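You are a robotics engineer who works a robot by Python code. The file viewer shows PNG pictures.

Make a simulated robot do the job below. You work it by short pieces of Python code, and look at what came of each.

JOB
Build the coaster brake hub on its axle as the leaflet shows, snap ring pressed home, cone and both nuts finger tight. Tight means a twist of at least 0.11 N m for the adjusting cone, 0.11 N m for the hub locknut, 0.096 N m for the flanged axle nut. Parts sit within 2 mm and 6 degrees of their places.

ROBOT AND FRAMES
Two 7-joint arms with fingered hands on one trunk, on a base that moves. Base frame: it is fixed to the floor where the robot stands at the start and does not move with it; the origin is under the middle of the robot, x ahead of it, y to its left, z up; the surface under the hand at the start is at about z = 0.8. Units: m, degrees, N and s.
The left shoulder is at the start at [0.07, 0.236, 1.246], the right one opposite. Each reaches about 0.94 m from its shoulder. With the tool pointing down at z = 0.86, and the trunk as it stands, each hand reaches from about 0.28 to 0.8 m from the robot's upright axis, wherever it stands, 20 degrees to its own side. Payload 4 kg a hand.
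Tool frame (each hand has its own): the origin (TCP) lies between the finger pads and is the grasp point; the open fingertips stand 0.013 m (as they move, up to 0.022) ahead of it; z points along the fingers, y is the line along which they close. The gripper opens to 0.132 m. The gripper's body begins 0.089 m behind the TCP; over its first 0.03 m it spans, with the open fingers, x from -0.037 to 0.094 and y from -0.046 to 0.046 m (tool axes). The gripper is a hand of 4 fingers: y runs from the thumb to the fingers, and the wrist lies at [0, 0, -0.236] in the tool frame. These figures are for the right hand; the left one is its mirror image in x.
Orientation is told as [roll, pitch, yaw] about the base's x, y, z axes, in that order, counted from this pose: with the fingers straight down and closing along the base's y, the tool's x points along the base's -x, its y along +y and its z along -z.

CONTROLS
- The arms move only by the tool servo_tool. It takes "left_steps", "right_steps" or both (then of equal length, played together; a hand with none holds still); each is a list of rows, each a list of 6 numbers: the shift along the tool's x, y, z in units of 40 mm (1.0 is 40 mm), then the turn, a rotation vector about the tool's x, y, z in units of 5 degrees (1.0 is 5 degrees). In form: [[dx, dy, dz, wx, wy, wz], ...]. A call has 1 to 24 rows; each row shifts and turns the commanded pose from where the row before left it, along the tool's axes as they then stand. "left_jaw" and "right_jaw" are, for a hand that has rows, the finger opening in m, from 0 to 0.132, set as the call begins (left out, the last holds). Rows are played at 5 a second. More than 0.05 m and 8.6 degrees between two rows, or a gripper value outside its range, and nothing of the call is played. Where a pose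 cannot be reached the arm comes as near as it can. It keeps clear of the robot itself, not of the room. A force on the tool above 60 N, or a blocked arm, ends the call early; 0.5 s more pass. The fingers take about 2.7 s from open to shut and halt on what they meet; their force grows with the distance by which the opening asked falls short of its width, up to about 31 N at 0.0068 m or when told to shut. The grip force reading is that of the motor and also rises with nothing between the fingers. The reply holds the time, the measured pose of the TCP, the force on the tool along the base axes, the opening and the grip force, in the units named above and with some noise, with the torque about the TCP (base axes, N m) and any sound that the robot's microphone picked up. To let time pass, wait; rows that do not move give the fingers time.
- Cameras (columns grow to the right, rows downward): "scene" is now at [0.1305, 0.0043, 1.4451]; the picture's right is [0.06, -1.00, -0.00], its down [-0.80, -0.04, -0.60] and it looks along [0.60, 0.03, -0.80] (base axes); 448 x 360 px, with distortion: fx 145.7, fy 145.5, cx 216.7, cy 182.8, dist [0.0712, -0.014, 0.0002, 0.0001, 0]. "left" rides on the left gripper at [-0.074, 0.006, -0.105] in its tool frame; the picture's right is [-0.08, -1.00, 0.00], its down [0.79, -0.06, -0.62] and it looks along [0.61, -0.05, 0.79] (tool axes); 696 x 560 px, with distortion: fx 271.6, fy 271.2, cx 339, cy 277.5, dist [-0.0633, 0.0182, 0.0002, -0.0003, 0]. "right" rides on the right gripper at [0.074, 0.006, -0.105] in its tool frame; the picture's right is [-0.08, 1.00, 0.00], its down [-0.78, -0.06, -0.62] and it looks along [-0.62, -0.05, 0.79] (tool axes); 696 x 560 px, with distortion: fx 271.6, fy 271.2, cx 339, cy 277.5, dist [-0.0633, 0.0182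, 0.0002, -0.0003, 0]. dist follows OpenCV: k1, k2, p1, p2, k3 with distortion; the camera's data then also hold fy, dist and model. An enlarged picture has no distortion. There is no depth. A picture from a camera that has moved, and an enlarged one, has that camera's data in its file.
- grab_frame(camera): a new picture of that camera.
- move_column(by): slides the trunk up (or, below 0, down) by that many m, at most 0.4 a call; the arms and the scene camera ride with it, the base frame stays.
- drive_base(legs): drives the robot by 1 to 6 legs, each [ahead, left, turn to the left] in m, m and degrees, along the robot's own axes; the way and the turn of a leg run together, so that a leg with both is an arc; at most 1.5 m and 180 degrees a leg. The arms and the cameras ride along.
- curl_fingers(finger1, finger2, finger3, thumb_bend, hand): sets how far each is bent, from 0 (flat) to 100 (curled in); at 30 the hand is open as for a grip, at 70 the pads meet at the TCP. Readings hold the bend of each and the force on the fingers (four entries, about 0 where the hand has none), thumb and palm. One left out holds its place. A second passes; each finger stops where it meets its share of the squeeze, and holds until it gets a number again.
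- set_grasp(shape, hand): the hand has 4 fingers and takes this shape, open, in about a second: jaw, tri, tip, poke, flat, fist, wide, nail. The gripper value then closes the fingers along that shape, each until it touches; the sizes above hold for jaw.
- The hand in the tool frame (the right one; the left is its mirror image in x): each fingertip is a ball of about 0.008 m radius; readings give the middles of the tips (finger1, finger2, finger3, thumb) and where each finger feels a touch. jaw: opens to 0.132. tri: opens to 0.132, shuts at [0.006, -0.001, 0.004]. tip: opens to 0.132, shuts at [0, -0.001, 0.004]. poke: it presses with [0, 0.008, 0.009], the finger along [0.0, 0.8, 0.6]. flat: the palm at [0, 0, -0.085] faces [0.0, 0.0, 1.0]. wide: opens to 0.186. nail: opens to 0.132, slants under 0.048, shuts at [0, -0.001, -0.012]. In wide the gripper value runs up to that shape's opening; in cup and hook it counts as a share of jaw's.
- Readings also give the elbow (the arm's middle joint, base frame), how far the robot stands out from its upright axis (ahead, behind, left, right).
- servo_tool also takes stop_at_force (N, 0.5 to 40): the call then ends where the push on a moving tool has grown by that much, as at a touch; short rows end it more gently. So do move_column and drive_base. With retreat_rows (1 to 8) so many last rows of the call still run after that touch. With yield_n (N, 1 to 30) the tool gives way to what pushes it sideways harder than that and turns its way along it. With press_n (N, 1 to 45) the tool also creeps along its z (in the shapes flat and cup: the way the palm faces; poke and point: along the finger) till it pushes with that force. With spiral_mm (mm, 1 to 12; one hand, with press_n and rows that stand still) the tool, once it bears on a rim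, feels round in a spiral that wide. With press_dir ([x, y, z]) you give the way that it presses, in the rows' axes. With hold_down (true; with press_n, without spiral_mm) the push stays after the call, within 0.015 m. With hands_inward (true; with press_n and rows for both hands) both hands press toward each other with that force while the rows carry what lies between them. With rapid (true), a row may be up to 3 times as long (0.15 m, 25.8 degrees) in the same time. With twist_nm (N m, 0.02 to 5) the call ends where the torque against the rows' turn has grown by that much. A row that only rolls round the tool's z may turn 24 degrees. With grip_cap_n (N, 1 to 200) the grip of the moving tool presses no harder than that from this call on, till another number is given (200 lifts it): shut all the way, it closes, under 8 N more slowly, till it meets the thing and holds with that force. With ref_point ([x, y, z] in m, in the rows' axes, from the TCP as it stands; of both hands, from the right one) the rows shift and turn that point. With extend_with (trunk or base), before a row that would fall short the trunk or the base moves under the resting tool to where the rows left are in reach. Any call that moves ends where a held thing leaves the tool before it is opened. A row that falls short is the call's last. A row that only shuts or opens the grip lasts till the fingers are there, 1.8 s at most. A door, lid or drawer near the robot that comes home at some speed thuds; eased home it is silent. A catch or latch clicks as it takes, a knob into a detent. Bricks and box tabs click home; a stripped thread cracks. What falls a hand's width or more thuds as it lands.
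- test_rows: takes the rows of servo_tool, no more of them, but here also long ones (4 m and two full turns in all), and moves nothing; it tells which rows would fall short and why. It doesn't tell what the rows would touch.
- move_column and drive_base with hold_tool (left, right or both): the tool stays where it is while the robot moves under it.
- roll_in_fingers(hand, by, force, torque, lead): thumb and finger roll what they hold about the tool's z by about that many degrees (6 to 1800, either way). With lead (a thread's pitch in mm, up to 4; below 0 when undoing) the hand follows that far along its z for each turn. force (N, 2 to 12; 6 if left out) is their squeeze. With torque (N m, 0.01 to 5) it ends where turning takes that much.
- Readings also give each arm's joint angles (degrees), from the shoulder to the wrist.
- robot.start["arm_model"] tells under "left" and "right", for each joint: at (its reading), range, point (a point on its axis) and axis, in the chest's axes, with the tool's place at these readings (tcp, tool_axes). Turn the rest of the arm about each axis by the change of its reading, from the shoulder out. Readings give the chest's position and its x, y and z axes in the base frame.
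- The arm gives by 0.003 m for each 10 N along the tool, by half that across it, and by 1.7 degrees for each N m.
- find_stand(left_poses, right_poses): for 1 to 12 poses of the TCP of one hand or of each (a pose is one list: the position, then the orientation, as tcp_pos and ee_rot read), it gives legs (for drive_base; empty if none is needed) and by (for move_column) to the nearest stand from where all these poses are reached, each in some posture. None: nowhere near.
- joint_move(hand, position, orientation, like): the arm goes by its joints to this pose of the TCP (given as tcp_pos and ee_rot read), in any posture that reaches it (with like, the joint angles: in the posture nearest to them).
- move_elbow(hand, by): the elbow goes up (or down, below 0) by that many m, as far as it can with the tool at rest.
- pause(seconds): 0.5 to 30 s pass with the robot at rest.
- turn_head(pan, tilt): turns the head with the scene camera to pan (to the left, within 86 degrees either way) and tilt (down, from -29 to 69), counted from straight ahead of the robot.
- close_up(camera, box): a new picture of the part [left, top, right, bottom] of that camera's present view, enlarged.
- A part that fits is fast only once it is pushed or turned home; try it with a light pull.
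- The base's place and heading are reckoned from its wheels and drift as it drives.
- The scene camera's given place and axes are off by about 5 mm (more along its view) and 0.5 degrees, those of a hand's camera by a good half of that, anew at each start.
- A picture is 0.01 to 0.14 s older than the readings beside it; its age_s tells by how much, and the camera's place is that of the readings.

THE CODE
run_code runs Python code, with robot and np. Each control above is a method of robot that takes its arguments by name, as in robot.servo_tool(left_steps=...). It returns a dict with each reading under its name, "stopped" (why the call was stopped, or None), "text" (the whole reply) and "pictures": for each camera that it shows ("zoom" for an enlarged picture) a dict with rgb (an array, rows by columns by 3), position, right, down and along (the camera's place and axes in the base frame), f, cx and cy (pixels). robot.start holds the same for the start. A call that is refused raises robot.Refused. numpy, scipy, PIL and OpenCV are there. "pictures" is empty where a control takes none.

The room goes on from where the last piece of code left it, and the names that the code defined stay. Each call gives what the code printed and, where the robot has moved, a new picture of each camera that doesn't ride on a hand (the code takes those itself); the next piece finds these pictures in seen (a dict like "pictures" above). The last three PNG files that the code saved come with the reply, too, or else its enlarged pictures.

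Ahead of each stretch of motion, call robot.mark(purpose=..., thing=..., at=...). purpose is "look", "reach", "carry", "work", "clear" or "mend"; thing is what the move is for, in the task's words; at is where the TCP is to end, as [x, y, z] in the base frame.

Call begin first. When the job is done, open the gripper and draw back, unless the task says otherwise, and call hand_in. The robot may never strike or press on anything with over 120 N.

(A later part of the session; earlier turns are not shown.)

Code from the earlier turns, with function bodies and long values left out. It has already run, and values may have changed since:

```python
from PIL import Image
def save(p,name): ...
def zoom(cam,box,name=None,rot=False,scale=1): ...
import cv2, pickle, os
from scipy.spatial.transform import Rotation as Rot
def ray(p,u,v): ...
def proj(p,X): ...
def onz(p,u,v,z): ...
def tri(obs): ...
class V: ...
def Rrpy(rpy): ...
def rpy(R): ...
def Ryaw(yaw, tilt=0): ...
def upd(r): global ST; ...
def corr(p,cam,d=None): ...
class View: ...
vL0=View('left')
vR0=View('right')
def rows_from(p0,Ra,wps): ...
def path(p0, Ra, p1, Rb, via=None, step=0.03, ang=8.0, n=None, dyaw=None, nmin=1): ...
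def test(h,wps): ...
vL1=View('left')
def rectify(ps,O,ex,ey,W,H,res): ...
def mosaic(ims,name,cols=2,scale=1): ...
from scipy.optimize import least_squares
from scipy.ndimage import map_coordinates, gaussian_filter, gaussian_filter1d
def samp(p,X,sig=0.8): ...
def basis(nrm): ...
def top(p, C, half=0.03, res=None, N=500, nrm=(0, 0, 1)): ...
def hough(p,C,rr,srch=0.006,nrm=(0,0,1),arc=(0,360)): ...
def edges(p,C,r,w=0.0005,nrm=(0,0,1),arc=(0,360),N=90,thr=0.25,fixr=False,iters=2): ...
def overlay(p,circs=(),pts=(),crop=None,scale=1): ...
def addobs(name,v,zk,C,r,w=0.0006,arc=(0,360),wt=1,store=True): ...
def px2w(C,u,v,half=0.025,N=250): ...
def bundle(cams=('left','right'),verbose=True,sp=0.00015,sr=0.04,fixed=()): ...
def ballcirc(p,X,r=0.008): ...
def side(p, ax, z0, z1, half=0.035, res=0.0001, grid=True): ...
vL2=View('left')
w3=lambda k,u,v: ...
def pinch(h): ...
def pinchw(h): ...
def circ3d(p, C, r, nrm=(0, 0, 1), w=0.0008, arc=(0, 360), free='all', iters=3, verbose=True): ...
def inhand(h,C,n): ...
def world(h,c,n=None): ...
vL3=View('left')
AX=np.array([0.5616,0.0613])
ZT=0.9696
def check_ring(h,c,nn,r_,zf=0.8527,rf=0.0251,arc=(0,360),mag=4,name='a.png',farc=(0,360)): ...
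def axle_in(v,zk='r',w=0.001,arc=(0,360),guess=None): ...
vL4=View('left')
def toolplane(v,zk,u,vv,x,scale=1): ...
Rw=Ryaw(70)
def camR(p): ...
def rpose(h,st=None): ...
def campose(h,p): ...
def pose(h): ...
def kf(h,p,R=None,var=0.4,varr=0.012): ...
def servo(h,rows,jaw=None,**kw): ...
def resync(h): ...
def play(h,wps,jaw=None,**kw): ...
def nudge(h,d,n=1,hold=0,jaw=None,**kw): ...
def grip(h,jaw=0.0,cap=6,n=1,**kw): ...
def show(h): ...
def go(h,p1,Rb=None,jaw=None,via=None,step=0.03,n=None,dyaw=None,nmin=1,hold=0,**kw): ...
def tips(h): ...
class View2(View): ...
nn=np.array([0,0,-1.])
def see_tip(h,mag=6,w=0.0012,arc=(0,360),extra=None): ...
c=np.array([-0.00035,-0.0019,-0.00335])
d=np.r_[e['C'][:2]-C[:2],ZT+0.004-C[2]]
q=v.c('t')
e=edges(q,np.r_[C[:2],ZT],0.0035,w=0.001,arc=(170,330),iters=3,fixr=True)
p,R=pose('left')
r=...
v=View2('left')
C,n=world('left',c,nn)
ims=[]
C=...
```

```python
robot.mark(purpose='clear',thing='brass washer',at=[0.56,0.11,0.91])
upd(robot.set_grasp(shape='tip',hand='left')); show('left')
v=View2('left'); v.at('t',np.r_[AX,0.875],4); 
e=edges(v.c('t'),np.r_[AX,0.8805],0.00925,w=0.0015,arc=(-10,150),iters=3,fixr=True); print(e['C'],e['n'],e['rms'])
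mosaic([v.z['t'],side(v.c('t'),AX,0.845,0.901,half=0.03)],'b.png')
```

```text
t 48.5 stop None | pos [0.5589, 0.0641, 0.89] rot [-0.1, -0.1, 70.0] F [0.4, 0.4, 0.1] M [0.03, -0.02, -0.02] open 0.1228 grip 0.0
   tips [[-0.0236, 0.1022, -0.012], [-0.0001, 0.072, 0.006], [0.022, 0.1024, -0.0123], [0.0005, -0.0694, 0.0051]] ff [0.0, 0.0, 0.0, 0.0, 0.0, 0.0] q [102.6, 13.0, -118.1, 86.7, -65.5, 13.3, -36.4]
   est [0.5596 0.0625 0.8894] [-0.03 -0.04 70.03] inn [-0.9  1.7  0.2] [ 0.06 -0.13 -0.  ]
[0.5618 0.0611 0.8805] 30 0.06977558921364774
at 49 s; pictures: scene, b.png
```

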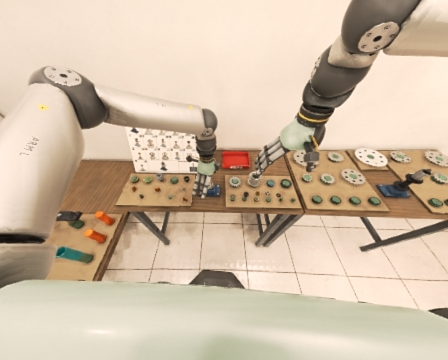

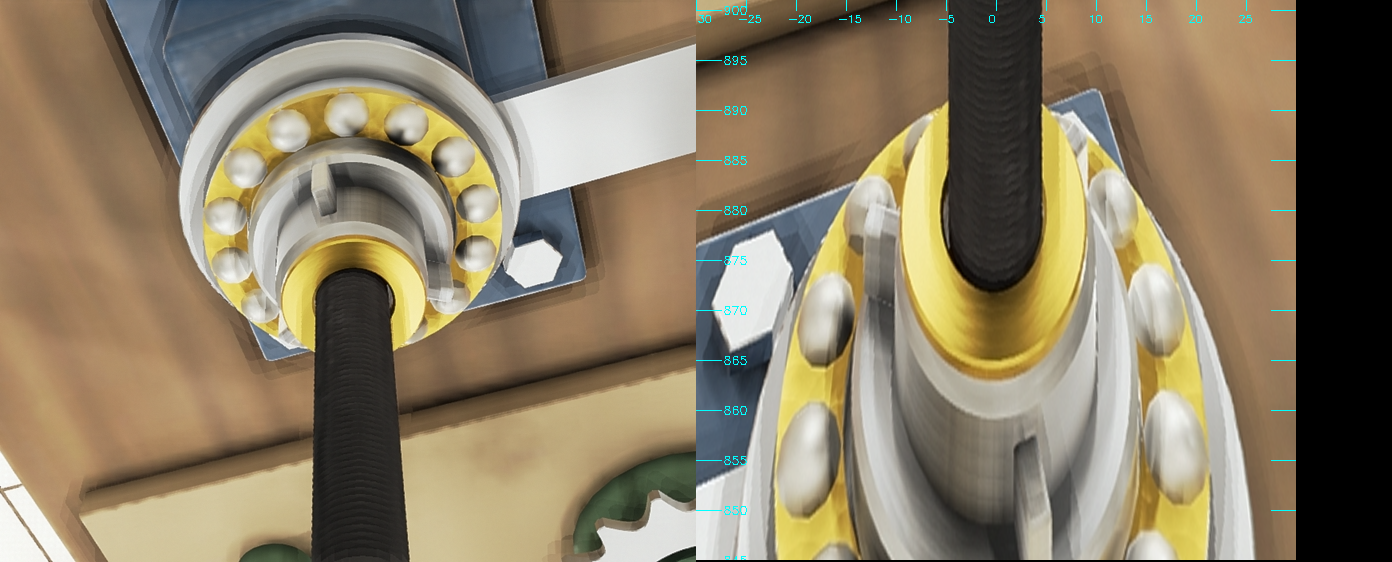

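```python
SP=np.array([0.5526,0.1915,0.8195]); R00=Ryaw(0)
robot.mark(purpose='reach',thing='clutch spring',at=[0.5526,0.1922,0.822])
p,R=pose('left')
w1=[(p+[0.004,0.010,0.008],R),(p+[0.009,0.032,0.016],R),(p+[0.010,0.06,0.02],Ryaw(66))]
w2=path(w1[-1][0],w1[-1][1],[SP[0],SP[1]+0.0007,0.842],R00,via=[[0.558,0.175,0.90]],n=10)
r=play('left',w1+w2+[w2[-1]],jaw=0.026); show('left')
v=View2('left'); v.at('s',SP,4); print(pinch('left'))
e=edges(v.c('s'),SP,0.0072,w=0.0012,arc=(100,260),iters=3); print(e['C'],e['r'],e['rms'])
T=tips('left'); q=v.c('s'); save({'rgb':overlay(q,[(e['C'],e['r']),ballcirc(q,T[1]),ballcirc(q,T[3],0.009)],scale=1.5)},'a.png')
```

```text
t 51.9 stop None | pos [0.5524, 0.192, 0.8407] rot [0.1, 0.2, -0.1] F [-0.2, -0.1, -0.7] M [0.0, -0.01, 0.02] open 0.026 grip 0.1
   tips [[-0.0234, 0.0982, -0.0076], [-0.0001, 0.0194, 0.0053], [0.022, 0.1022, -0.0106], [0.0002, -0.0229, 0.0044]] ff [0.0, 0.1, 0.1, 0.0, 0.0, 0.0] q [102.5, 28.2, -127.0, 93.2, -58.6, 9.3, -116.1]
   >> left joints allow a turn about the tool's z of: [60.0, -300.0]
   est [0.5525 0.1921 0.8413] [ 0.07  0.15 -0.07] inn [-0.2 -0.2 -1.3] [ 0.1  0.2 -0.1]
[ 0.0001 -0.0012  0.0049]
[0.5532 0.1903 0.8195] 0.007334651369994008 0.04111271006336667
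at 52 s; pictures: scene, a.png
```

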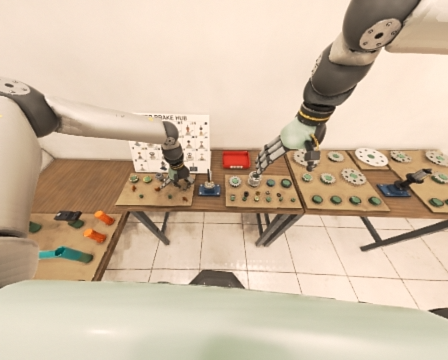

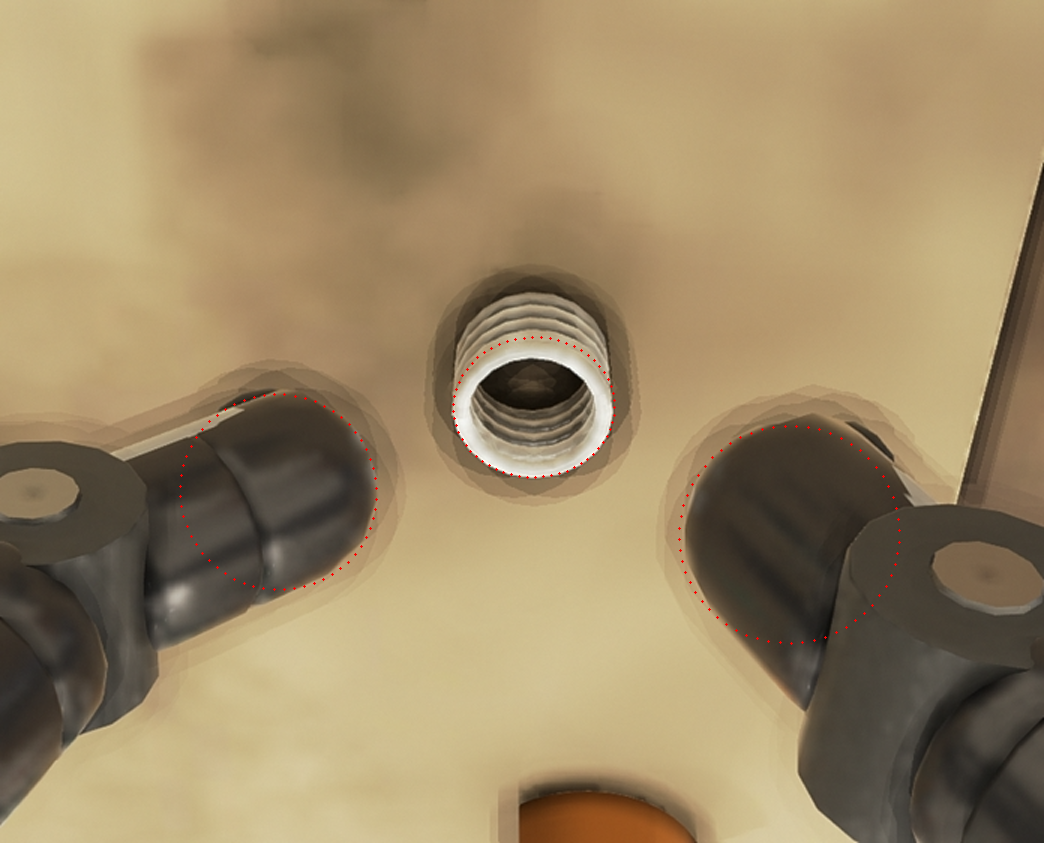

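```python
tgt=np.array([0.5529,0.1904,0.8175])-R00@np.array([0,-0.0009,0.0049])
r=go('left',tgt,R00,n=3,hold=1)
r=grip('left',0.009,3,n=1)
v=View2('left'); v.at('s',SP,5)
e=edges(v.c('s'),[0.5529,0.1904,0.8195],0.0073,w=0.0012,arc=(130,230),iters=3,fixr=True); print(e['C'],e['r'],e['rms'],inhand('left',e['C'],[0,0,1]))
T=tips('left'); q=v.c('s'); save({'rgb':overlay(q,[(e['C'],e['r']),ballcirc(q,T[1]),ballcirc(q,T[3],0.009)],scale=1.5)},'a.png')
```

```text
t 53.2 stop None | pos [0.553, 0.1931, 0.8223] rot [0.0, 0.1, 0.0] F [-0.8, 0.2, 1.6] M [-0.02, 0.01, 0.02] open 0.0261 grip 0.0
   tips [[-0.0234, 0.0982, -0.0076], [-0.0001, 0.0194, 0.0053], [0.022, 0.1022, -0.0106], [-0.0006, -0.0219, 0.0028]] ff [0.0, 0.0, 0.1, 0.0, 2.4, 0.0] q [100.4, 27.7, -127.4, 91.9, -57.2, 8.1, -116.5]
   >> left_touch: [-, -, -, [-0.0013, -0.025, 0.0145]]
   >> left joints allow a turn about the tool's z of: [60.0, -300.0]
   est [0.5529 0.1918 0.8224] [ 0.    0.04 -0.  ] inn [ 0.1  1.8 -0.1] [-0.   0.1  0. ]
t 54.5 stop None | pos [0.5531, 0.1929, 0.8222] rot [0.0, 0.1, 0.0] F [0.3, 0.0, 1.1] M [-0.05, 0.01, 0.02] open 0.014 grip 3.0
   tips [[-0.0233, 0.095, -0.0064], [0.0008, 0.013, 0.0041], [0.023, 0.0969, -0.0071], [0.0006, -0.0161, 0.0028]] ff [0.1, 1.6, 0.0, 0.0, 3.3, 0.1] q [100.4, 27.7, -127.4, 91.9, -57.2, 8.1, -116.5]
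   >> left_touch: [-, [-0.0004, 0.007, 0.0057], -, [-0.0008, -0.0135, 0.0084]]
   >> left joints allow a turn about the tool's z of: [60.0, -300.0]
   est [0.5529 0.1918 0.8224] [ 0.    0.04 -0.  ] inn [ 0.2  1.1 -0.2] [-0.    0.06  0.  ]
[0.554  0.1899 0.8195] 0.0073 0.034233127712678106 (array([-0.0009, -0.002 ,  0.0027]), array([ 0.0012, -0.0002, -1.    ]))
at 55 s; pictures: scene, a.png
```

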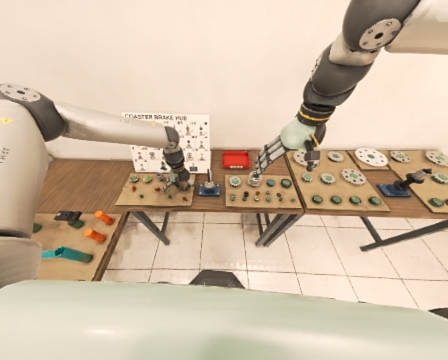

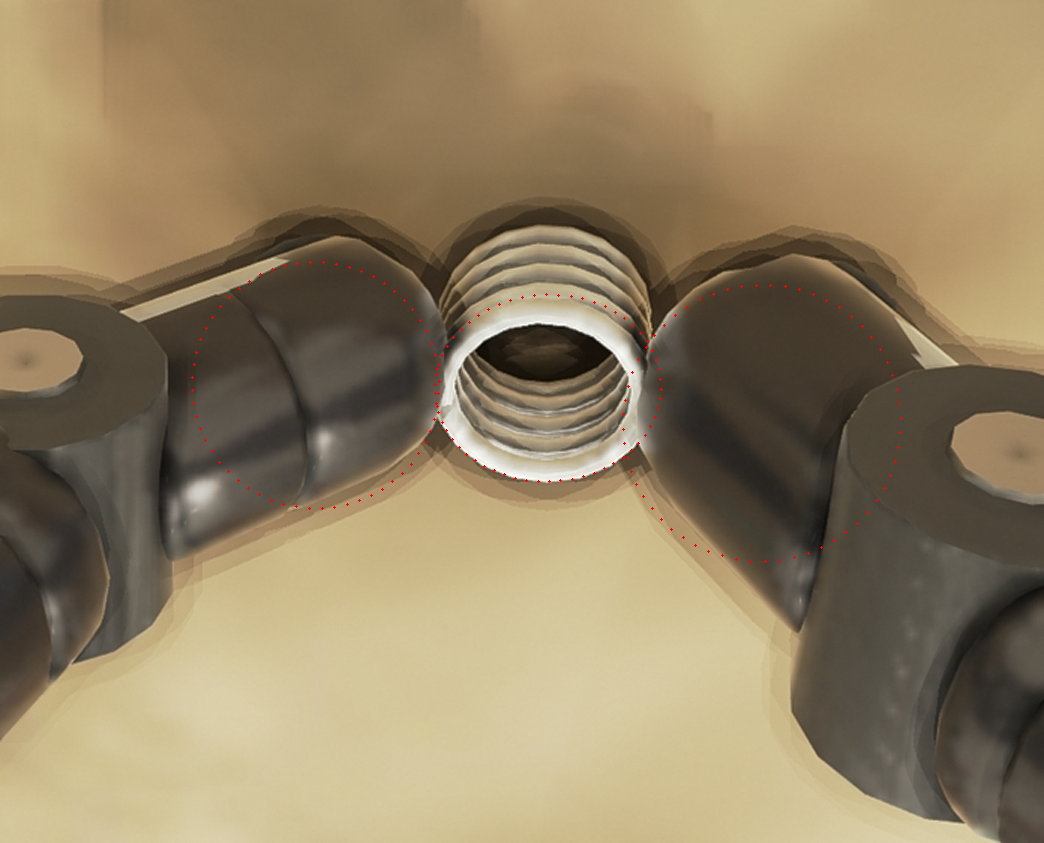

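```python
robot.mark(purpose='carry',thing='clutch spring',at=[0.5616,0.0623,0.895])
p,R=pose('left')
r=play('left',[(p+[0,0,z],R) for z in (0.004,0.012,0.025,0.045)]); show('left')
v=View2('left'); c=np.array([-0.0006,-0.0018,0.0027]); C=world('left',c); v.at('s',C,6); q=v.c('s')
save({'rgb':overlay(q,[(C,0.00725),(C-[0,0,0.0115],0.00725)],scale=1.5)},'a.png')
```

```text
t 56.4 stop None | pos [0.5526, 0.1913, 0.8676] rot [0.1, 0.1, 0.0] F [0.3, 0.5, -0.3] M [0.01, 0.05, -0.03] open 0.0147 grip 2.6
   tips [[-0.0229, 0.0915, -0.0037], [-0.0001, 0.013, 0.0039], [0.023, 0.0936, -0.0052], [0.0006, -0.0161, 0.0028]] ff [0.0, 2.3, 0.1, 0.0, 2.3, 0.1] q [105.1, 28.9, -125.5, 94.9, -61.0, 10.7, -115.4]
   >> left_touch: [-, [0.0002, 0.0077, 0.0035], -, [0.0002, -0.0085, 0.0038]]
   >> left joints allow a turn about the tool's z of: [60.0, -290.0]
   est [0.553  0.1917 0.8673] [0.03 0.08 0.02] inn [-0.5 -0.6  0.4] [ 0.11  0.03 -0.03]
at 56 s; pictures: scene, a.png
```

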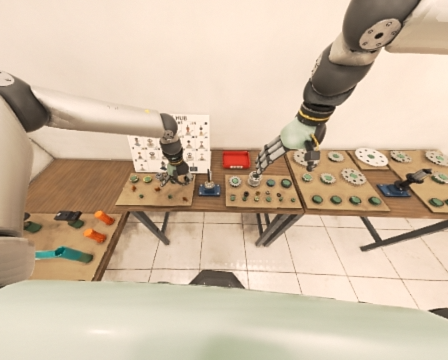

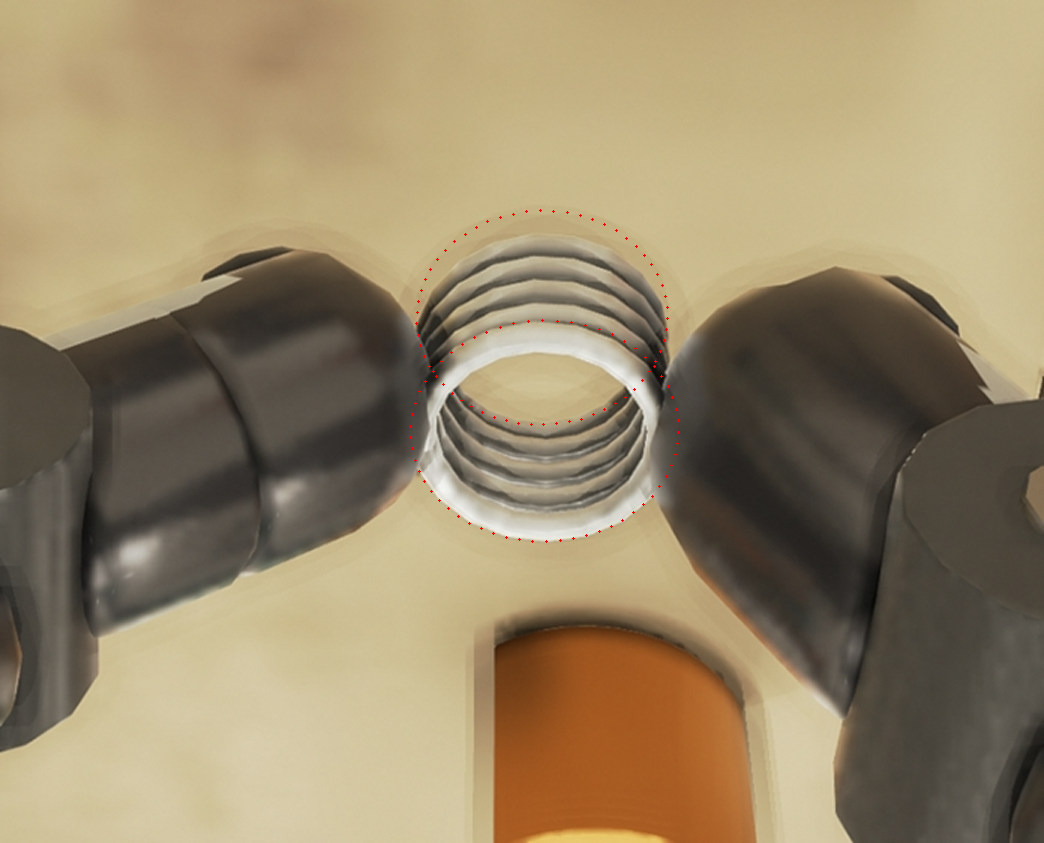

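```python
c=np.array([-0.0002,-0.0018,0.0144])
tgt=np.r_[AX,ZT+0.018]-R00@c
r=go('left',tgt,R00,via=[[0.554,0.18,0.97],[0.56,0.12,1.005]],n=9,hold=1)
v,e=see_tip('left'); C=world('left',c); print(C)
save({'rgb':overlay(v.c('t'),[(C,0.00725),(e['C'],e['r'])],scale=1.5)},'a.png')
```

```text
t 58.8 stop None | pos [0.5607, 0.0629, 1.0023] rot [-0.3, 0.2, 0.0] F [0.3, -0.4, -0.1] M [0.04, -0.04, -0.05] open 0.0147 grip 2.8
   tips [[-0.0229, 0.0915, -0.0037], [-0.0001, 0.013, 0.0039], [0.023, 0.0936, -0.0052], [0.0006, -0.0161, 0.0028]] ff [0.0, 2.1, 0.0, 0.0, 2.3, 0.0] q [114.4, 14.1, -114.9, 88.8, -71.6, 24.1, -106.6]
   >> left_touch: [-, [-0.0006, 0.0071, 0.0032], -, [-0.0001, -0.0072, 0.0033]]
   >> left joints allow a turn about the tool's z of: [80.0, -280.0]
   est [0.561  0.063  1.0022] [-0.18  0.12  0.  ] inn [-0.7 -0.2  0.3] [-0.3  0.2  0. ]
tip on plane [0.5614 0.0611 0.9696] 3.51 80 0.026
[0.5614 0.0612 0.9881]
at 59 s; pictures: scene, a.png
```

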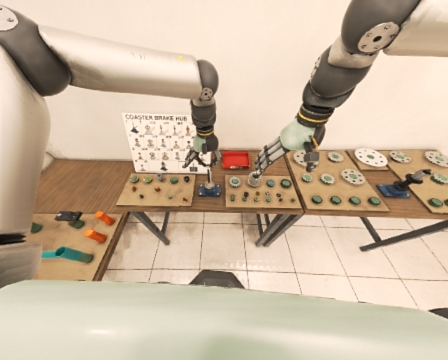

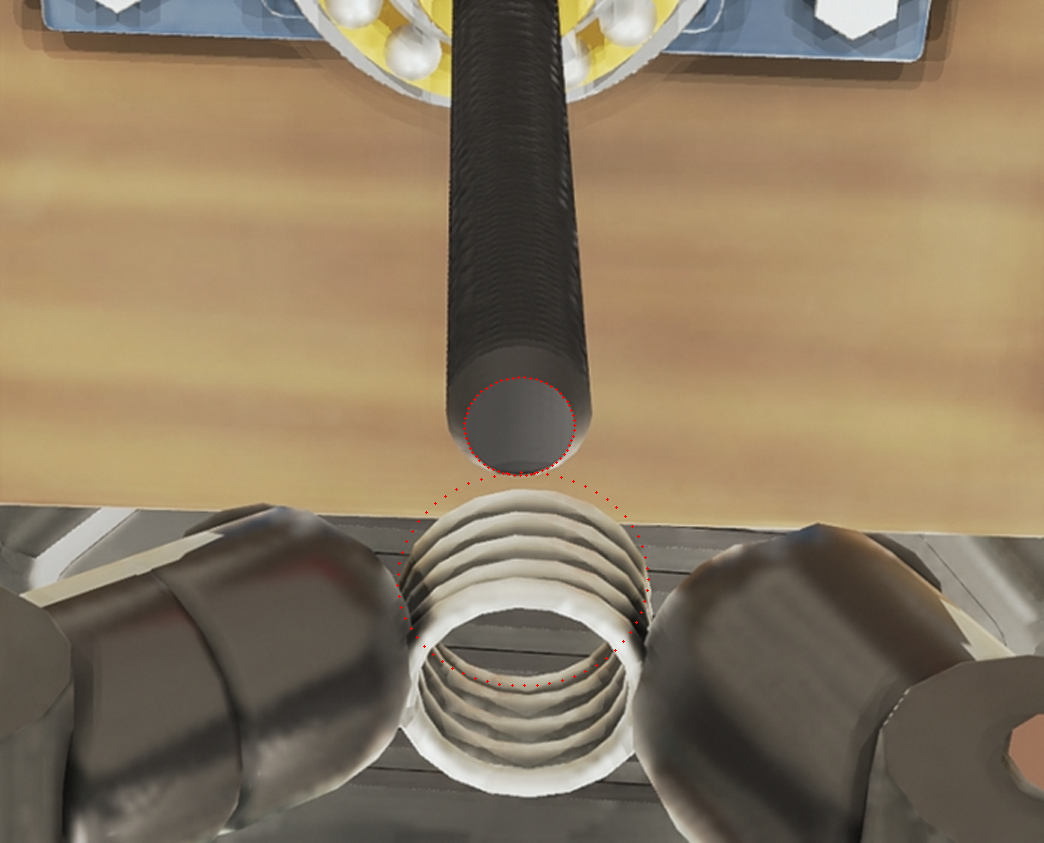

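```python
p,R=pose('left'); d=np.r_[e['C'][:2]-C[:2],0]
w=[(p+d+[0,0,-z],R00) for z in (0.012,0.02,0.028,0.05,0.075,0.095)]+[(np.r_[(p+d)[:2],0.8955],R00)]
r=play('left',w,stop_at_force=3); show('left')
v=View2('left'); v.at('t',np.r_[AX,0.88],4); save(v.z['t'],'a.png')
```

```text
t 64.0 stop None | pos [0.5621, 0.0641, 0.8959] rot [-0.3, -0.3, 0.0] F [-0.3, -1.0, 0.0] M [0.02, 0.02, -0.05] open 0.0147 grip 2.8
   tips [[-0.0229, 0.0915, -0.0037], [-0.0001, 0.013, 0.0039], [0.023, 0.0936, -0.0052], [0.0006, -0.0161, 0.0028]] ff [0.1, 1.9, 0.0, 0.0, 2.4, 0.0] q [103.9, 13.0, -118.9, 87.0, -64.5, 14.4, -106.1]
   >> left_touch: [-, [-0.0002, 0.0072, 0.0046], -, [0.0003, -0.0081, 0.0036]]
   >> left joints allow a turn about the tool's z of: [80.0, -280.0]
   est [0.5616 0.0634 0.8957] [-0.13 -0.13 -0.  ] inn [0.8 1.1 0.4] [-0.3 -0.3 -0. ]
at 64 s; pictures: scene, a.png
```

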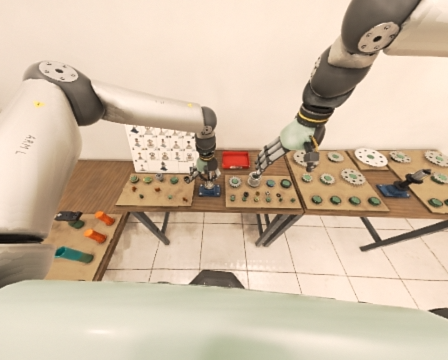

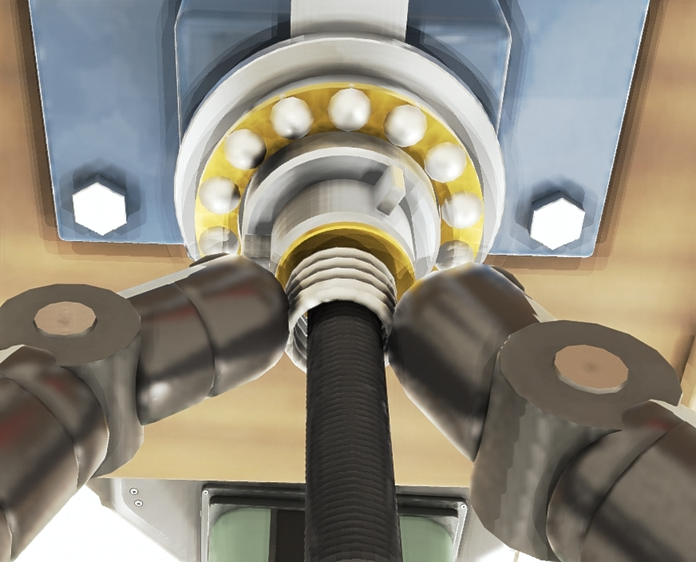

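```python
def rw(vv,k,C,u,v_,half=0.0225,N=346):
    p=vv.c(k); return (p,)+tuple(proj(p,px2w(C,u,v_,half,N)))
C=[.5396,.327,.835]
obs={vL0:[(93,196),(107,165),(226,117),(257,127)],vL1:[(88,196),(104,165),(220,117),(252,126)],vL2:[(95,189),(111,158),(227,110),(259,120)],vL4:[(99,191),(115,160),(231,113),(262,122)]}
K=[]
for i in range(4):
    X,e_=tri([rw(vv,'shoe2',C,*o[i]) for vv,o in obs.items()]); K.append(X); print(X,e_)
K=np.array(K); print('outer chord',np.linalg.norm(K[0]-K[3]),'inner chord',np.linalg.norm(K[1]-K[2]),'end',np.linalg.norm(K[0]-K[1]),np.linalg.norm(K[2]-K[3]))
zt=K[:,2].mean()
p=vL4.c('shoe2'); im=top(p,[.5396,.327,zt],0.02,N=800); Image.fromarray(im).save('a.png')
for vv in (vL1,vL4):
    p=vv.c('shoe2'); pts=[onz(*rw(vv,'shoe2',C,*o),zt) for o in obs[vv]]; print(np.array(pts))
```

```text
[0.5365 0.3378 0.8334] [0.18, 0.46, 0.41, 0.65]
[0.5406 0.3357 0.8334] [0.32, 0.42, 0.38, 0.71]
[0.5469 0.3204 0.8334] [0.14, 0.5, 0.45, 0.69]
[0.5456 0.3163 0.8334] [0.18, 0.4, 0.35, 0.63]
outer chord 0.02330669772903366 inner chord 0.016551935117463553 end 0.004536616009635792 0.004309602690963714
[[0.5362 0.338  0.8334]
 [0.5402 0.336  0.8334]
 [0.5465 0.3208 0.8334]
 [0.5453 0.3166 0.8334]]
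[[0.5365 0.3371 0.8334]
 [0.5405 0.335  0.8334]
 [0.5467 0.3197 0.8334]
 [0.5455 0.3157 0.8334]]
at 64 s; pictures: a.png
```

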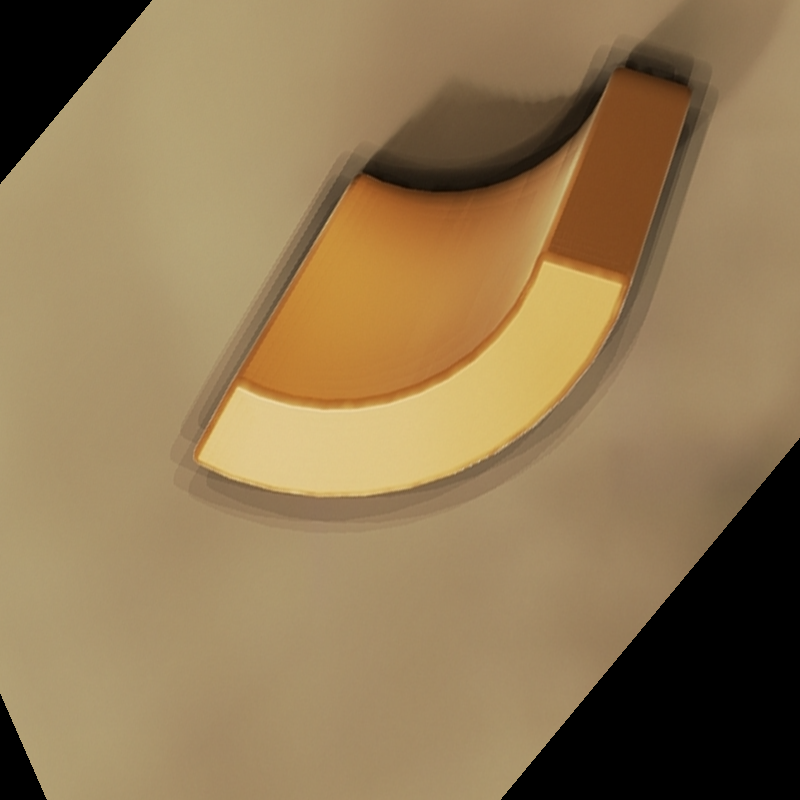

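```python
def fit_model(p,M,Tn,C,R,free=(1,1,1,0,0,1),ws=(10,6,4,3),verbose=True,prior=None):
    # M model points, Tn tangents (object frame); returns C,R
    C=np.array(C,float); R=R.copy(); free=np.array(free,bool)
    if '_f0.8' not in p: samp(p,C[None])
    im=p['_f0.8']; H,W=im.shape[:2]
    for w in ws:
        X=C+M@R.T; uv=proj(p,X); t=proj(p,X+1e-4*Tn@R.T)-uv; t/=np.linalg.norm(t,axis=1)[:,None]; nr=np.c_[-t[:,1],t[:,0]]
        s=np.arange(-w,w+0.01,0.5); S=uv[:,None]+s[None,:,None]*nr[:,None]
        I=np.stack([map_coordinates(im[...,c],[S[...,1],S[...,0]],order=1,mode='nearest') for c in range(3)],-1)
        G=np.linalg.norm(gaussian_filter1d(I,1.5,axis=1,order=1),axis=-1); j=G.argmax(1); gm=G.max(1)
        ok=(j>0)&(j<len(s)-1)&(gm>0.2*np.median(gm))&(uv[:,0]>3)&(uv[:,0]<W-4)&(uv[:,1]>3)&(uv[:,1]<H-4)
        E=(uv+s[j][:,None]*nr)[ok]; N_=nr[ok]; Mo=M[ok]
        def ap(x):
            y=np.zeros(6); y[free]=x; return C+y[:3]/1000,Rot.from_rotvec(y[3:],degrees=True).as_matrix()@R
        def f(x):
            c_,r_=ap(x); return np.r_[((proj(p,c_+Mo@r_.T)-E)*N_).sum(1),x*0.02]
        o=least_squares(f,np.zeros(free.sum()),loss='cauchy',f_scale=1.0); C,R=ap(o.x)
    if verbose: print('C',C,'rpy',Rot.from_matrix(R).as_euler('xyz',degrees=True).round(1),'med px',round(float(np.median(abs(o.fun[:ok.sum()]))),2),ok.sum(),'/',len(M))
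    return C,R
def arc(r,z,a0,a1,n):
    a=np.radians(np.linspace(a0,a1,n)); return np.c_[r*np.cos(a),r*np.sin(a),np.full(n,z)],np.c_[-np.sin(a),np.cos(a),np.zeros(n)]
def seg(a,b,n):
    a=np.array(a,float);b=np.array(b,float); t=(np.arange(n)+0.5)/n; return a+t[:,None]*(b-a),np.tile((b-a)/np.linalg.norm(b-a),(n,1))
def cat(*L): return np.concatenate([l[0] for l in L]),np.concatenate([l[1] for l in L])
RI,RO,HS=0.0108,0.0153,0.0253
pol=lambda r,a,z: [r*np.cos(np.radians(a)),r*np.sin(np.radians(a)),z]
SH_TOP=cat(arc(RI,0,-46,46,20),arc(RO,0,-47,47,26),seg(pol(RI+.0005,50,0),pol(RO-.0005,50,0),7),seg(pol(RI+.0005,-50,0),pol(RO-.0005,-50,0),7))
SH_ALL=cat(SH_TOP,arc(RO,-HS,-45,45,26),seg(pol(RO,50,-.002),pol(RO,50,-HS),10),seg(pol(RO,-50,-.002),pol(RO,-50,-HS),10))
Rz=lambda a: Rot.from_euler('z',a,degrees=True).as_matrix()
def shoe_from_corners(A,B,convex):
    A=np.array(A);B=np.array(B); d=B-A; u=np.array([d[1],-d[0],0]); u/=np.linalg.norm(u)
    if u[:2]@np.array([np.cos(np.radians(convex)),np.sin(np.radians(convex))])<0: u=-u
    return (A+B)/2-u*RO*np.cos(np.radians(50)),Rz(np.degrees(np.arctan2(u[1],u[0])))
def mover(p,M,C,R,scale=1): 
    im=overlay(p,scale=scale)
    for u,v_ in (proj(p,C+M@R.T)+.5)*scale-.5: cv2.circle(im,(int(round(u)),int(round(v_))),1,(0,0,255),-1)
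    return im
SH={};ims=[]
for k,C,vv,a,b,cv in (('shoe1',[.5406,.450,.835],vL0,(240,110),(213,287),95),('shoe2',[.5396,.327,.835],vL4,(99,191),(262,122),200),('shoe3',[.4937,.1795,.835],vL0,(108,187),(283,230),-20)):
    A=onz(*rw(vv,k,C,*a),.8334);B=onz(*rw(vv,k,C,*b),.8334)
    c0,R_=shoe_from_corners(A,B,cv); SH[k]=fit_model(vv.c(k),*SH_TOP,c0,R_,free=(1,1,0,0,0,1),ws=(4,3,2))
    ims.append(mover(vv.c(k),SH_ALL[0],*SH[k]))
SH['shoe3']=fit_model(vL4.c('shoe3'),*SH_TOP,*SH['shoe3'],free=(1,1,0,0,0,1),ws=(8,5,3)); ims.append(mover(vL4.c('shoe3'),SH_ALL[0],*SH['shoe3']))
mosaic(ims,'a.png')
```

```text
Traceback (most recent call last):
  File "code55", line 42, in <module>
    c0,R_=shoe_from_corners(A,B,cv); SH[k]=fit_model(vv.c(k),*SH_TOP,c0,R_,free=(1,1,0,0,0,1),ws=(4,3,2))
                                           ~~~~~~~~~^^^^^^^^^^^^^^^^^^^^^^^^^^^^^^^^^^^^^^^^^^^^^^^^^^^^^
  File "code55", line 5, in fit_model
    if '_f0.8' not in p: samp(p,C[None])
                         ~~~~^^^^^^^^^^^
  File "code12", line 8, in samp
    o=np.stack([map_coordinates(im[...,c],[uv[:,1],uv[:,0]],order=1,mode='nearest') for c in range(3)],-1)
                                           ~~^^^^^
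IndexError: too many indices for array: array is 1-dimensional, but 2 were indexed
at 64 s; pictures: none, as the robot has not moved
```

```python
def samp(p,X,sig=0.8):
    key='_f%g'%sig
    if key not in p: p[key]=gaussian_filter(p['rgb'].astype(np.float32),(sig,sig,0))
    uv=np.atleast_2d(proj(p,X.reshape(-1,3))); im=p[key]
    o=np.stack([map_coordinates(im[...,c],[uv[:,1],uv[:,0]],order=1,mode='nearest') for c in range(3)],-1)
    return o.reshape(X.shape[:-1]+(3,))
SH={};ims=[]
for k,C,vv,a,b,cv in (('shoe1',[.5406,.450,.835],vL0,(240,110),(213,287),95),('shoe2',[.5396,.327,.835],vL4,(99,191),(262,122),200),('shoe3',[.4937,.1795,.835],vL0,(108,187),(283,230),-20)):
    A=onz(*rw(vv,k,C,*a),.8334);B=onz(*rw(vv,k,C,*b),.8334)
    c0,R_=shoe_from_corners(A,B,cv); SH[k]=fit_model(vv.c(k),*SH_TOP,c0,R_,free=(1,1,0,0,0,1),ws=(4,3,2))
    ims.append(mover(vv.c(k),SH_ALL[0],*SH[k]))
SH['shoe3']=fit_model(vL4.c('shoe3'),*SH_TOP,*SH['shoe3'],free=(1,1,0,0,0,1),ws=(8,5,3)); ims.append(mover(vL4.c('shoe3'),SH_ALL[0],*SH['shoe3']))
mosaic(ims,'a.png')
```

```text
C [0.536  0.4344 0.8334] rpy [ 0.   0.  81.8] med px 0.47 60 / 60
C [0.55   0.3301 0.8334] rpy [   0.     0.  -157.9] med px 0.45 60 / 60
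C [0.4795 0.1787 0.8334] rpy [  0.    0.  -13.8] med px 0.62 60 / 60
C [0.4792 0.177  0.8334] rpy [  0.    0.  -14.4] med px 0.55 60 / 60
at 64 s; pictures: a.png
```

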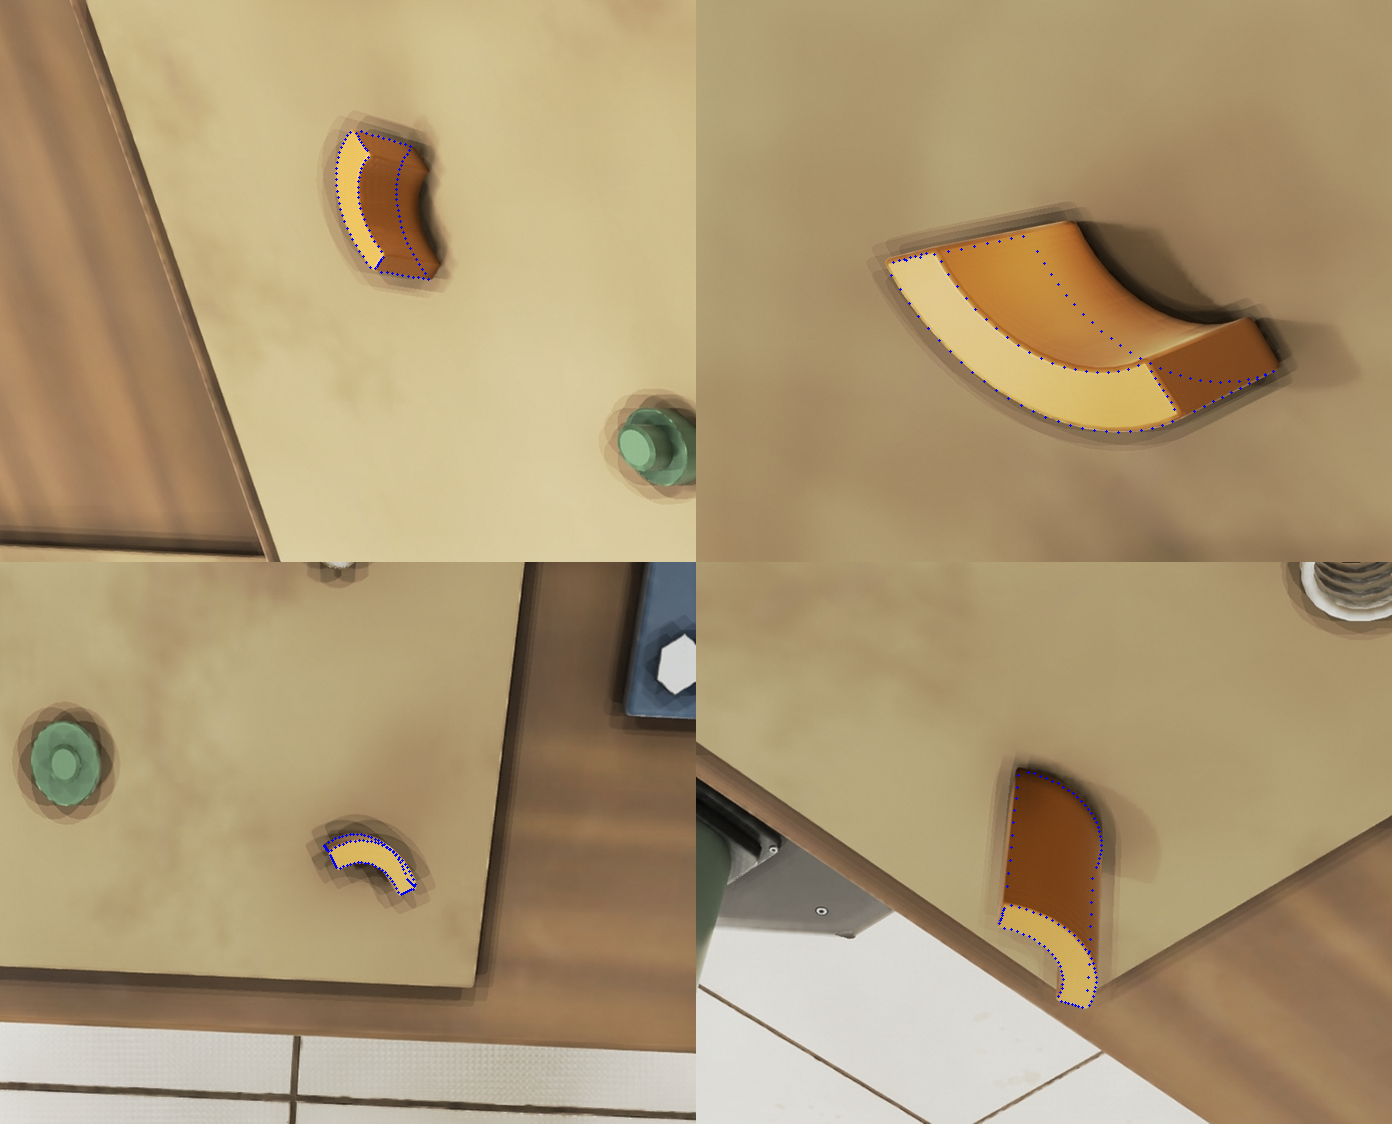

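```python
robot.mark(purpose='clear',thing='clutch spring',at=[0.52,0.08,0.91])
r=grip('left',0.036,3)
v=View2('left'); v.at('t',np.r_[AX,0.88],4); save(v.z['t'],'b.png')
PZ=np.array([0,-0.0008,0.0042])
def shoe_grasp(C,Rs,u=0.0113,dz=-0.004):
    yaw=np.degrees(np.arctan2(Rs[1,0],Rs[0,0])); Rg=Ryaw(yaw); return C+Rs@np.array([u,0,dz])-Rg@PZ,Rg
tg,Rg=shoe_grasp(*SH['shoe3'])
robot.mark(purpose='reach',thing='first brake shoe',at=list(map(float,tg)))
r=go('left',tg+[0,0,0.024],Rg,via=[[0.515,0.066,0.912],[0.493,0.155,0.905]],n=9,hold=1)
def see_shoe(h,C,Rs,model=SH_ALL,free=(1,1,1,0,0,1),ws=(14,8,4,3),mag=5,name='a.png',extra=()):
    v=View2(h); v.at('s',C+Rs@np.array([0.012,0,-0.012]),mag); q=v.c('s')
    C,Rs=fit_model(q,*model,C,Rs,free=free,ws=ws); T=tips(h)
    q2=dict(q); q2['rgb']=mover(q,model[0],C,Rs); Image.fromarray(overlay(q2,[ballcirc(q,T[1]),ballcirc(q,T[3],0.009)]+list(extra),scale=1.5)).save(name)
    return v,C,Rs
v,Cs,Rs=see_shoe('left',*SH['shoe3'])
```

```text
t 65.7 stop None | pos [0.5623, 0.0643, 0.896] rot [-0.3, -0.3, 0.0] F [-0.2, -0.1, -0.2] M [0.03, -0.03, -0.02] open 0.0364 grip 0.0
   tips [[-0.0227, 0.1023, -0.0119], [-0.0004, 0.0254, 0.0046], [0.023, 0.1008, -0.0113], [-0.0002, -0.0264, 0.0029]] ff [0.0, 0.0, 0.0, 0.1, 0.0, 0.0] q [103.9, 13.0, -118.9, 87.0, -64.5, 14.4, -106.1]
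   >> left joints allow a turn about the tool's z of: [80.0, -280.0]
   est [0.5618 0.0638 0.8959] [-0.22 -0.23  0.  ] inn [0.6 0.7 0.2] [-0.12 -0.1  -0.  ]
t 68.5 stop None | pos [0.4903, 0.1736, 0.8588] rot [0.4, 0.1, -14.4] F [-0.3, 0.2, -0.8] M [-0.01, 0.01, 0.03] open 0.0365 grip 0.1
   tips [[-0.0227, 0.1023, -0.0119], [-0.0004, 0.0254, 0.0046], [0.023, 0.1008, -0.0113], [-0.0004, -0.028, 0.003]] ff [0.0, 0.0, 0.0, 0.0, 0.0, 0.1] q [105.6, 30.5, -126.6, 108.2, -59.4, 4.0, -119.8]
   >> left joints allow a turn about the tool's z of: [60.0, -300.0]
   est [0.4903 0.1743 0.8582] [  0.22   0.05 -14.39] inn [-0.1 -1.4  1.2] [ 0.41 -0.   -0.02]
C [0.4806 0.1783 0.8357] rpy [  0.    0.  -13.5] med px 0.54 106 / 106
at 69 s; pictures: scene, b.png, a.png
```

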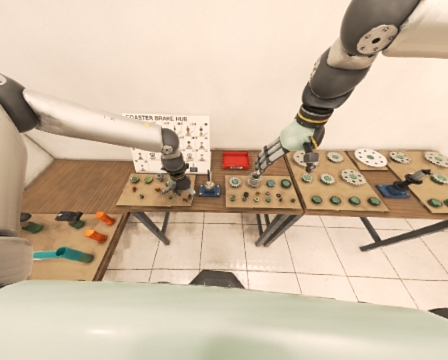

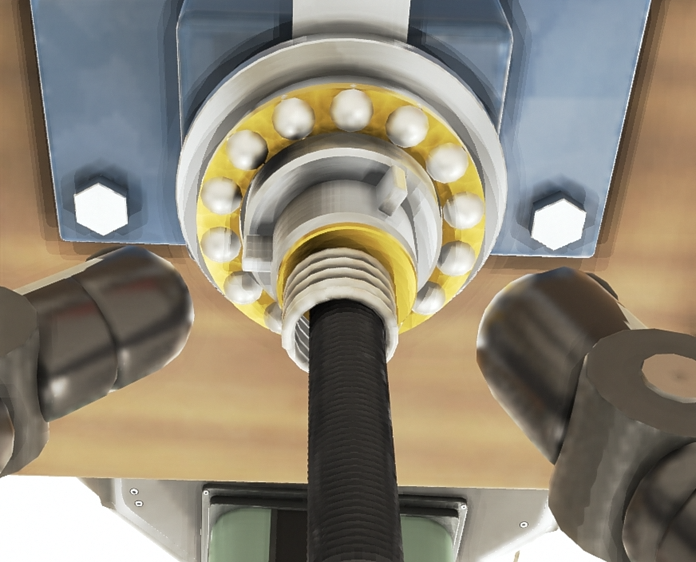

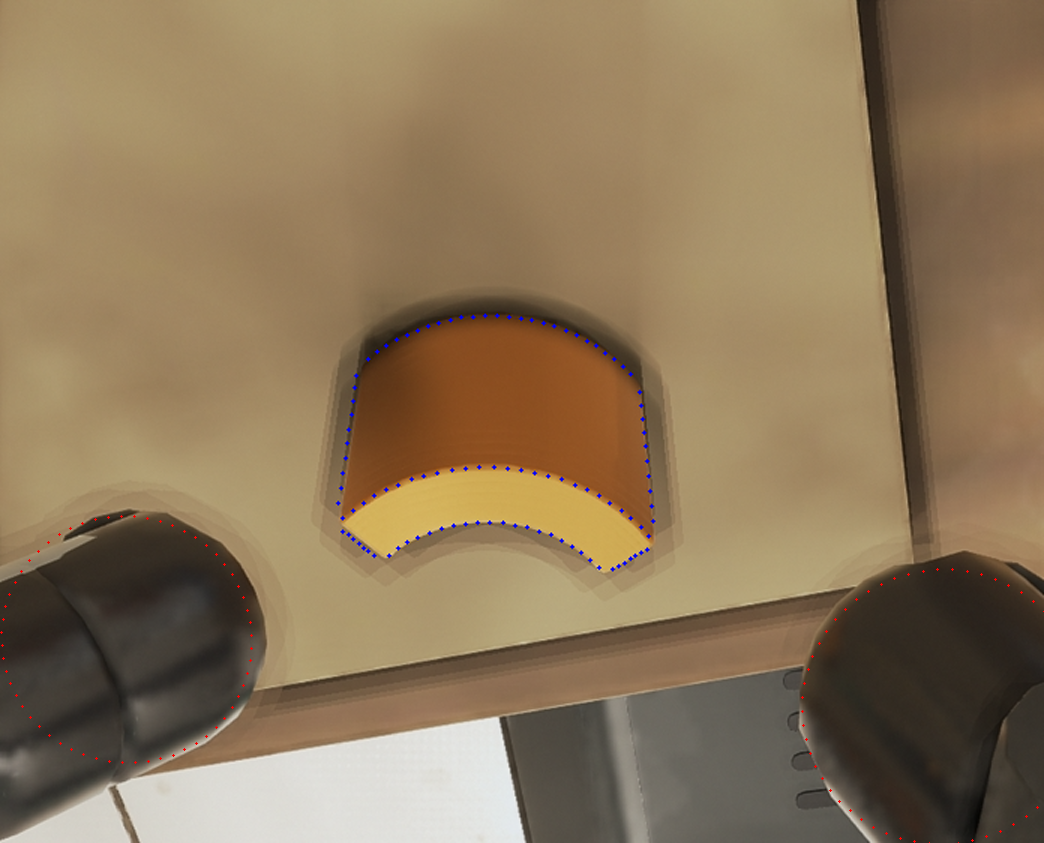

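```python
def chroma(p):
    q=dict(p); I=p['rgb'].astype(np.float32)+4; ch=I/I.sum(-1,keepdims=True)*600
    q['_f0.8']=gaussian_filter(ch,(0.8,0.8,0)); return q
Cs,Rs=fit_model(chroma(v.c('s')),*SH_ALL,SH['shoe3'][0]+[0,0.001,0],Rs,free=(1,1,0,0,0,1),ws=(10,6,4,3))
C2,R2=fit_model(chroma(v.c('s')),*SH_ALL,Cs,Rs,free=(1,1,1,0,0,1),ws=(4,3))
C3,R3=fit_model(chroma(v.c('s')),*SH_ALL,Cs,Rs,free=(1,1,1,1,1,1),ws=(4,3))
Image.fromarray(mover(v.c('s'),SH_ALL[0],Cs,Rs,1.5)).save('a.png')
```

```text
C [0.4795 0.1785 0.8334] rpy [  0.    0.  -14.2] med px 0.6 106 / 106
C [0.4802 0.1783 0.8346] rpy [  0.    0.  -14.1] med px 0.63 106 / 106
C [0.479  0.1786 0.8325] rpy [ -0.4  -1.1 -14.1] med px 0.49 106 / 106
at 69 s; pictures: a.png
```

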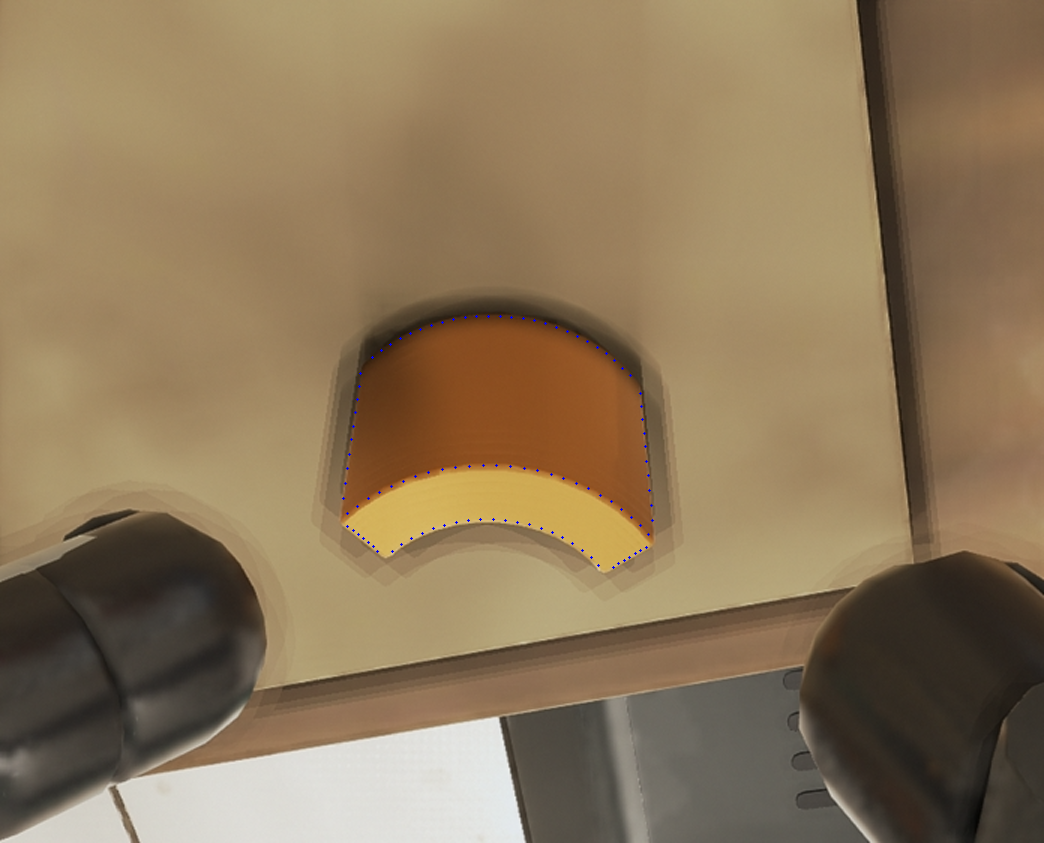

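```python
PZ=np.array([0,-0.0012,0.0038])
def see_shoe(h,C,Rs,model=SH_ALL,free=(1,1,0,0,0,1),ws=(14,8,4,3),mag=5,name='a.png',extra=()):
    v=View2(h); v.at('s',C+Rs@np.array([0.012,0,-0.012]),mag); q=v.c('s')
    C,Rs=fit_model(chroma(q),*model,C,Rs,free=free,ws=ws); T=tips(h)
    q2=dict(q); q2['rgb']=mover(q,model[0],C,Rs); Image.fromarray(overlay(q2,[ballcirc(q,T[1]),ballcirc(q,T[3],0.009)]+list(extra),scale=1.5)).save(name)
    return v,C,Rs
SH_HELD=cat(arc(RI,0,-40,40,20),arc(RO,0,-35,35,22),arc(RO,-HS,-45,45,30),seg(pol(RO,50,-.016),pol(RO,50,-HS),8),seg(pol(RO,-50,-.016),pol(RO,-50,-HS),8))
tg,Rg=shoe_grasp(Cs,Rs)
r=go('left',tg,Rg,n=3,hold=1)
r=grip('left',0.018,3,n=1)
v,C1,R1=see_shoe('left',Cs,Rs,SH_HELD,free=(1,1,0,1,1,1))
p,R=pose('left'); print('in hand',R.T@(C1-p)*1000)
```

```text
t 69.4 stop None | pos [0.4905, 0.1764, 0.8352] rot [0.0, 0.1, -14.4] F [-0.1, -0.7, -0.3] M [-0.01, 0.02, 0.03] open 0.0365 grip 0.0
   tips [[-0.0227, 0.1023, -0.0119], [-0.0004, 0.0254, 0.0046], [0.023, 0.1008, -0.0113], [-0.0004, -0.028, 0.003]] ff [0.0, 0.0, 0.0, 0.1, 0.0, 0.0] q [102.6, 30.4, -127.6, 106.2, -57.3, 2.2, -121.6]
   >> left joints allow a turn about the tool's z of: [50.0, -300.0]
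   est [0.4907 0.1767 0.8338] [  0.     0.03 -14.28] inn [-0.2 -0.4  2. ] [ 0.02  0.1  -0.19]
t 70.7 stop None | pos [0.4904, 0.1763, 0.8349] rot [0.0, 0.0, -14.4] F [0.1, 0.6, 0.1] M [-0.01, -0.01, -0.01] open 0.0216 grip 3.2
   tips [[-0.0225, 0.0961, -0.007], [0.0004, 0.0179, 0.0048], [0.0225, 0.0923, -0.0046], [0.0006, -0.0199, 0.0032]] ff [0.0, 1.9, 0.1, 0.0, 1.9, 0.0] q [102.6, 30.4, -127.6, 106.2, -57.2, 2.0, -121.5]
   >> left_touch: [-, [0.0031, 0.0127, 0.0046], -, [0.0021, -0.0118, 0.0028]]
   >> left joints allow a turn about the tool's z of: [50.0, -300.0]
   est [0.4906 0.1766 0.834 ] [  0.     0.02 -14.32] inn [-0.3 -0.4  1.1] [-0.01 -0.03 -0.12]
C [0.4779 0.1789 0.8334] rpy [ -0.6  -1.5 -13.2] med px 0.56 88 / 88
in hand [12.9769 -1.1534  0.4255]
at 71 s; pictures: scene, a.png
```

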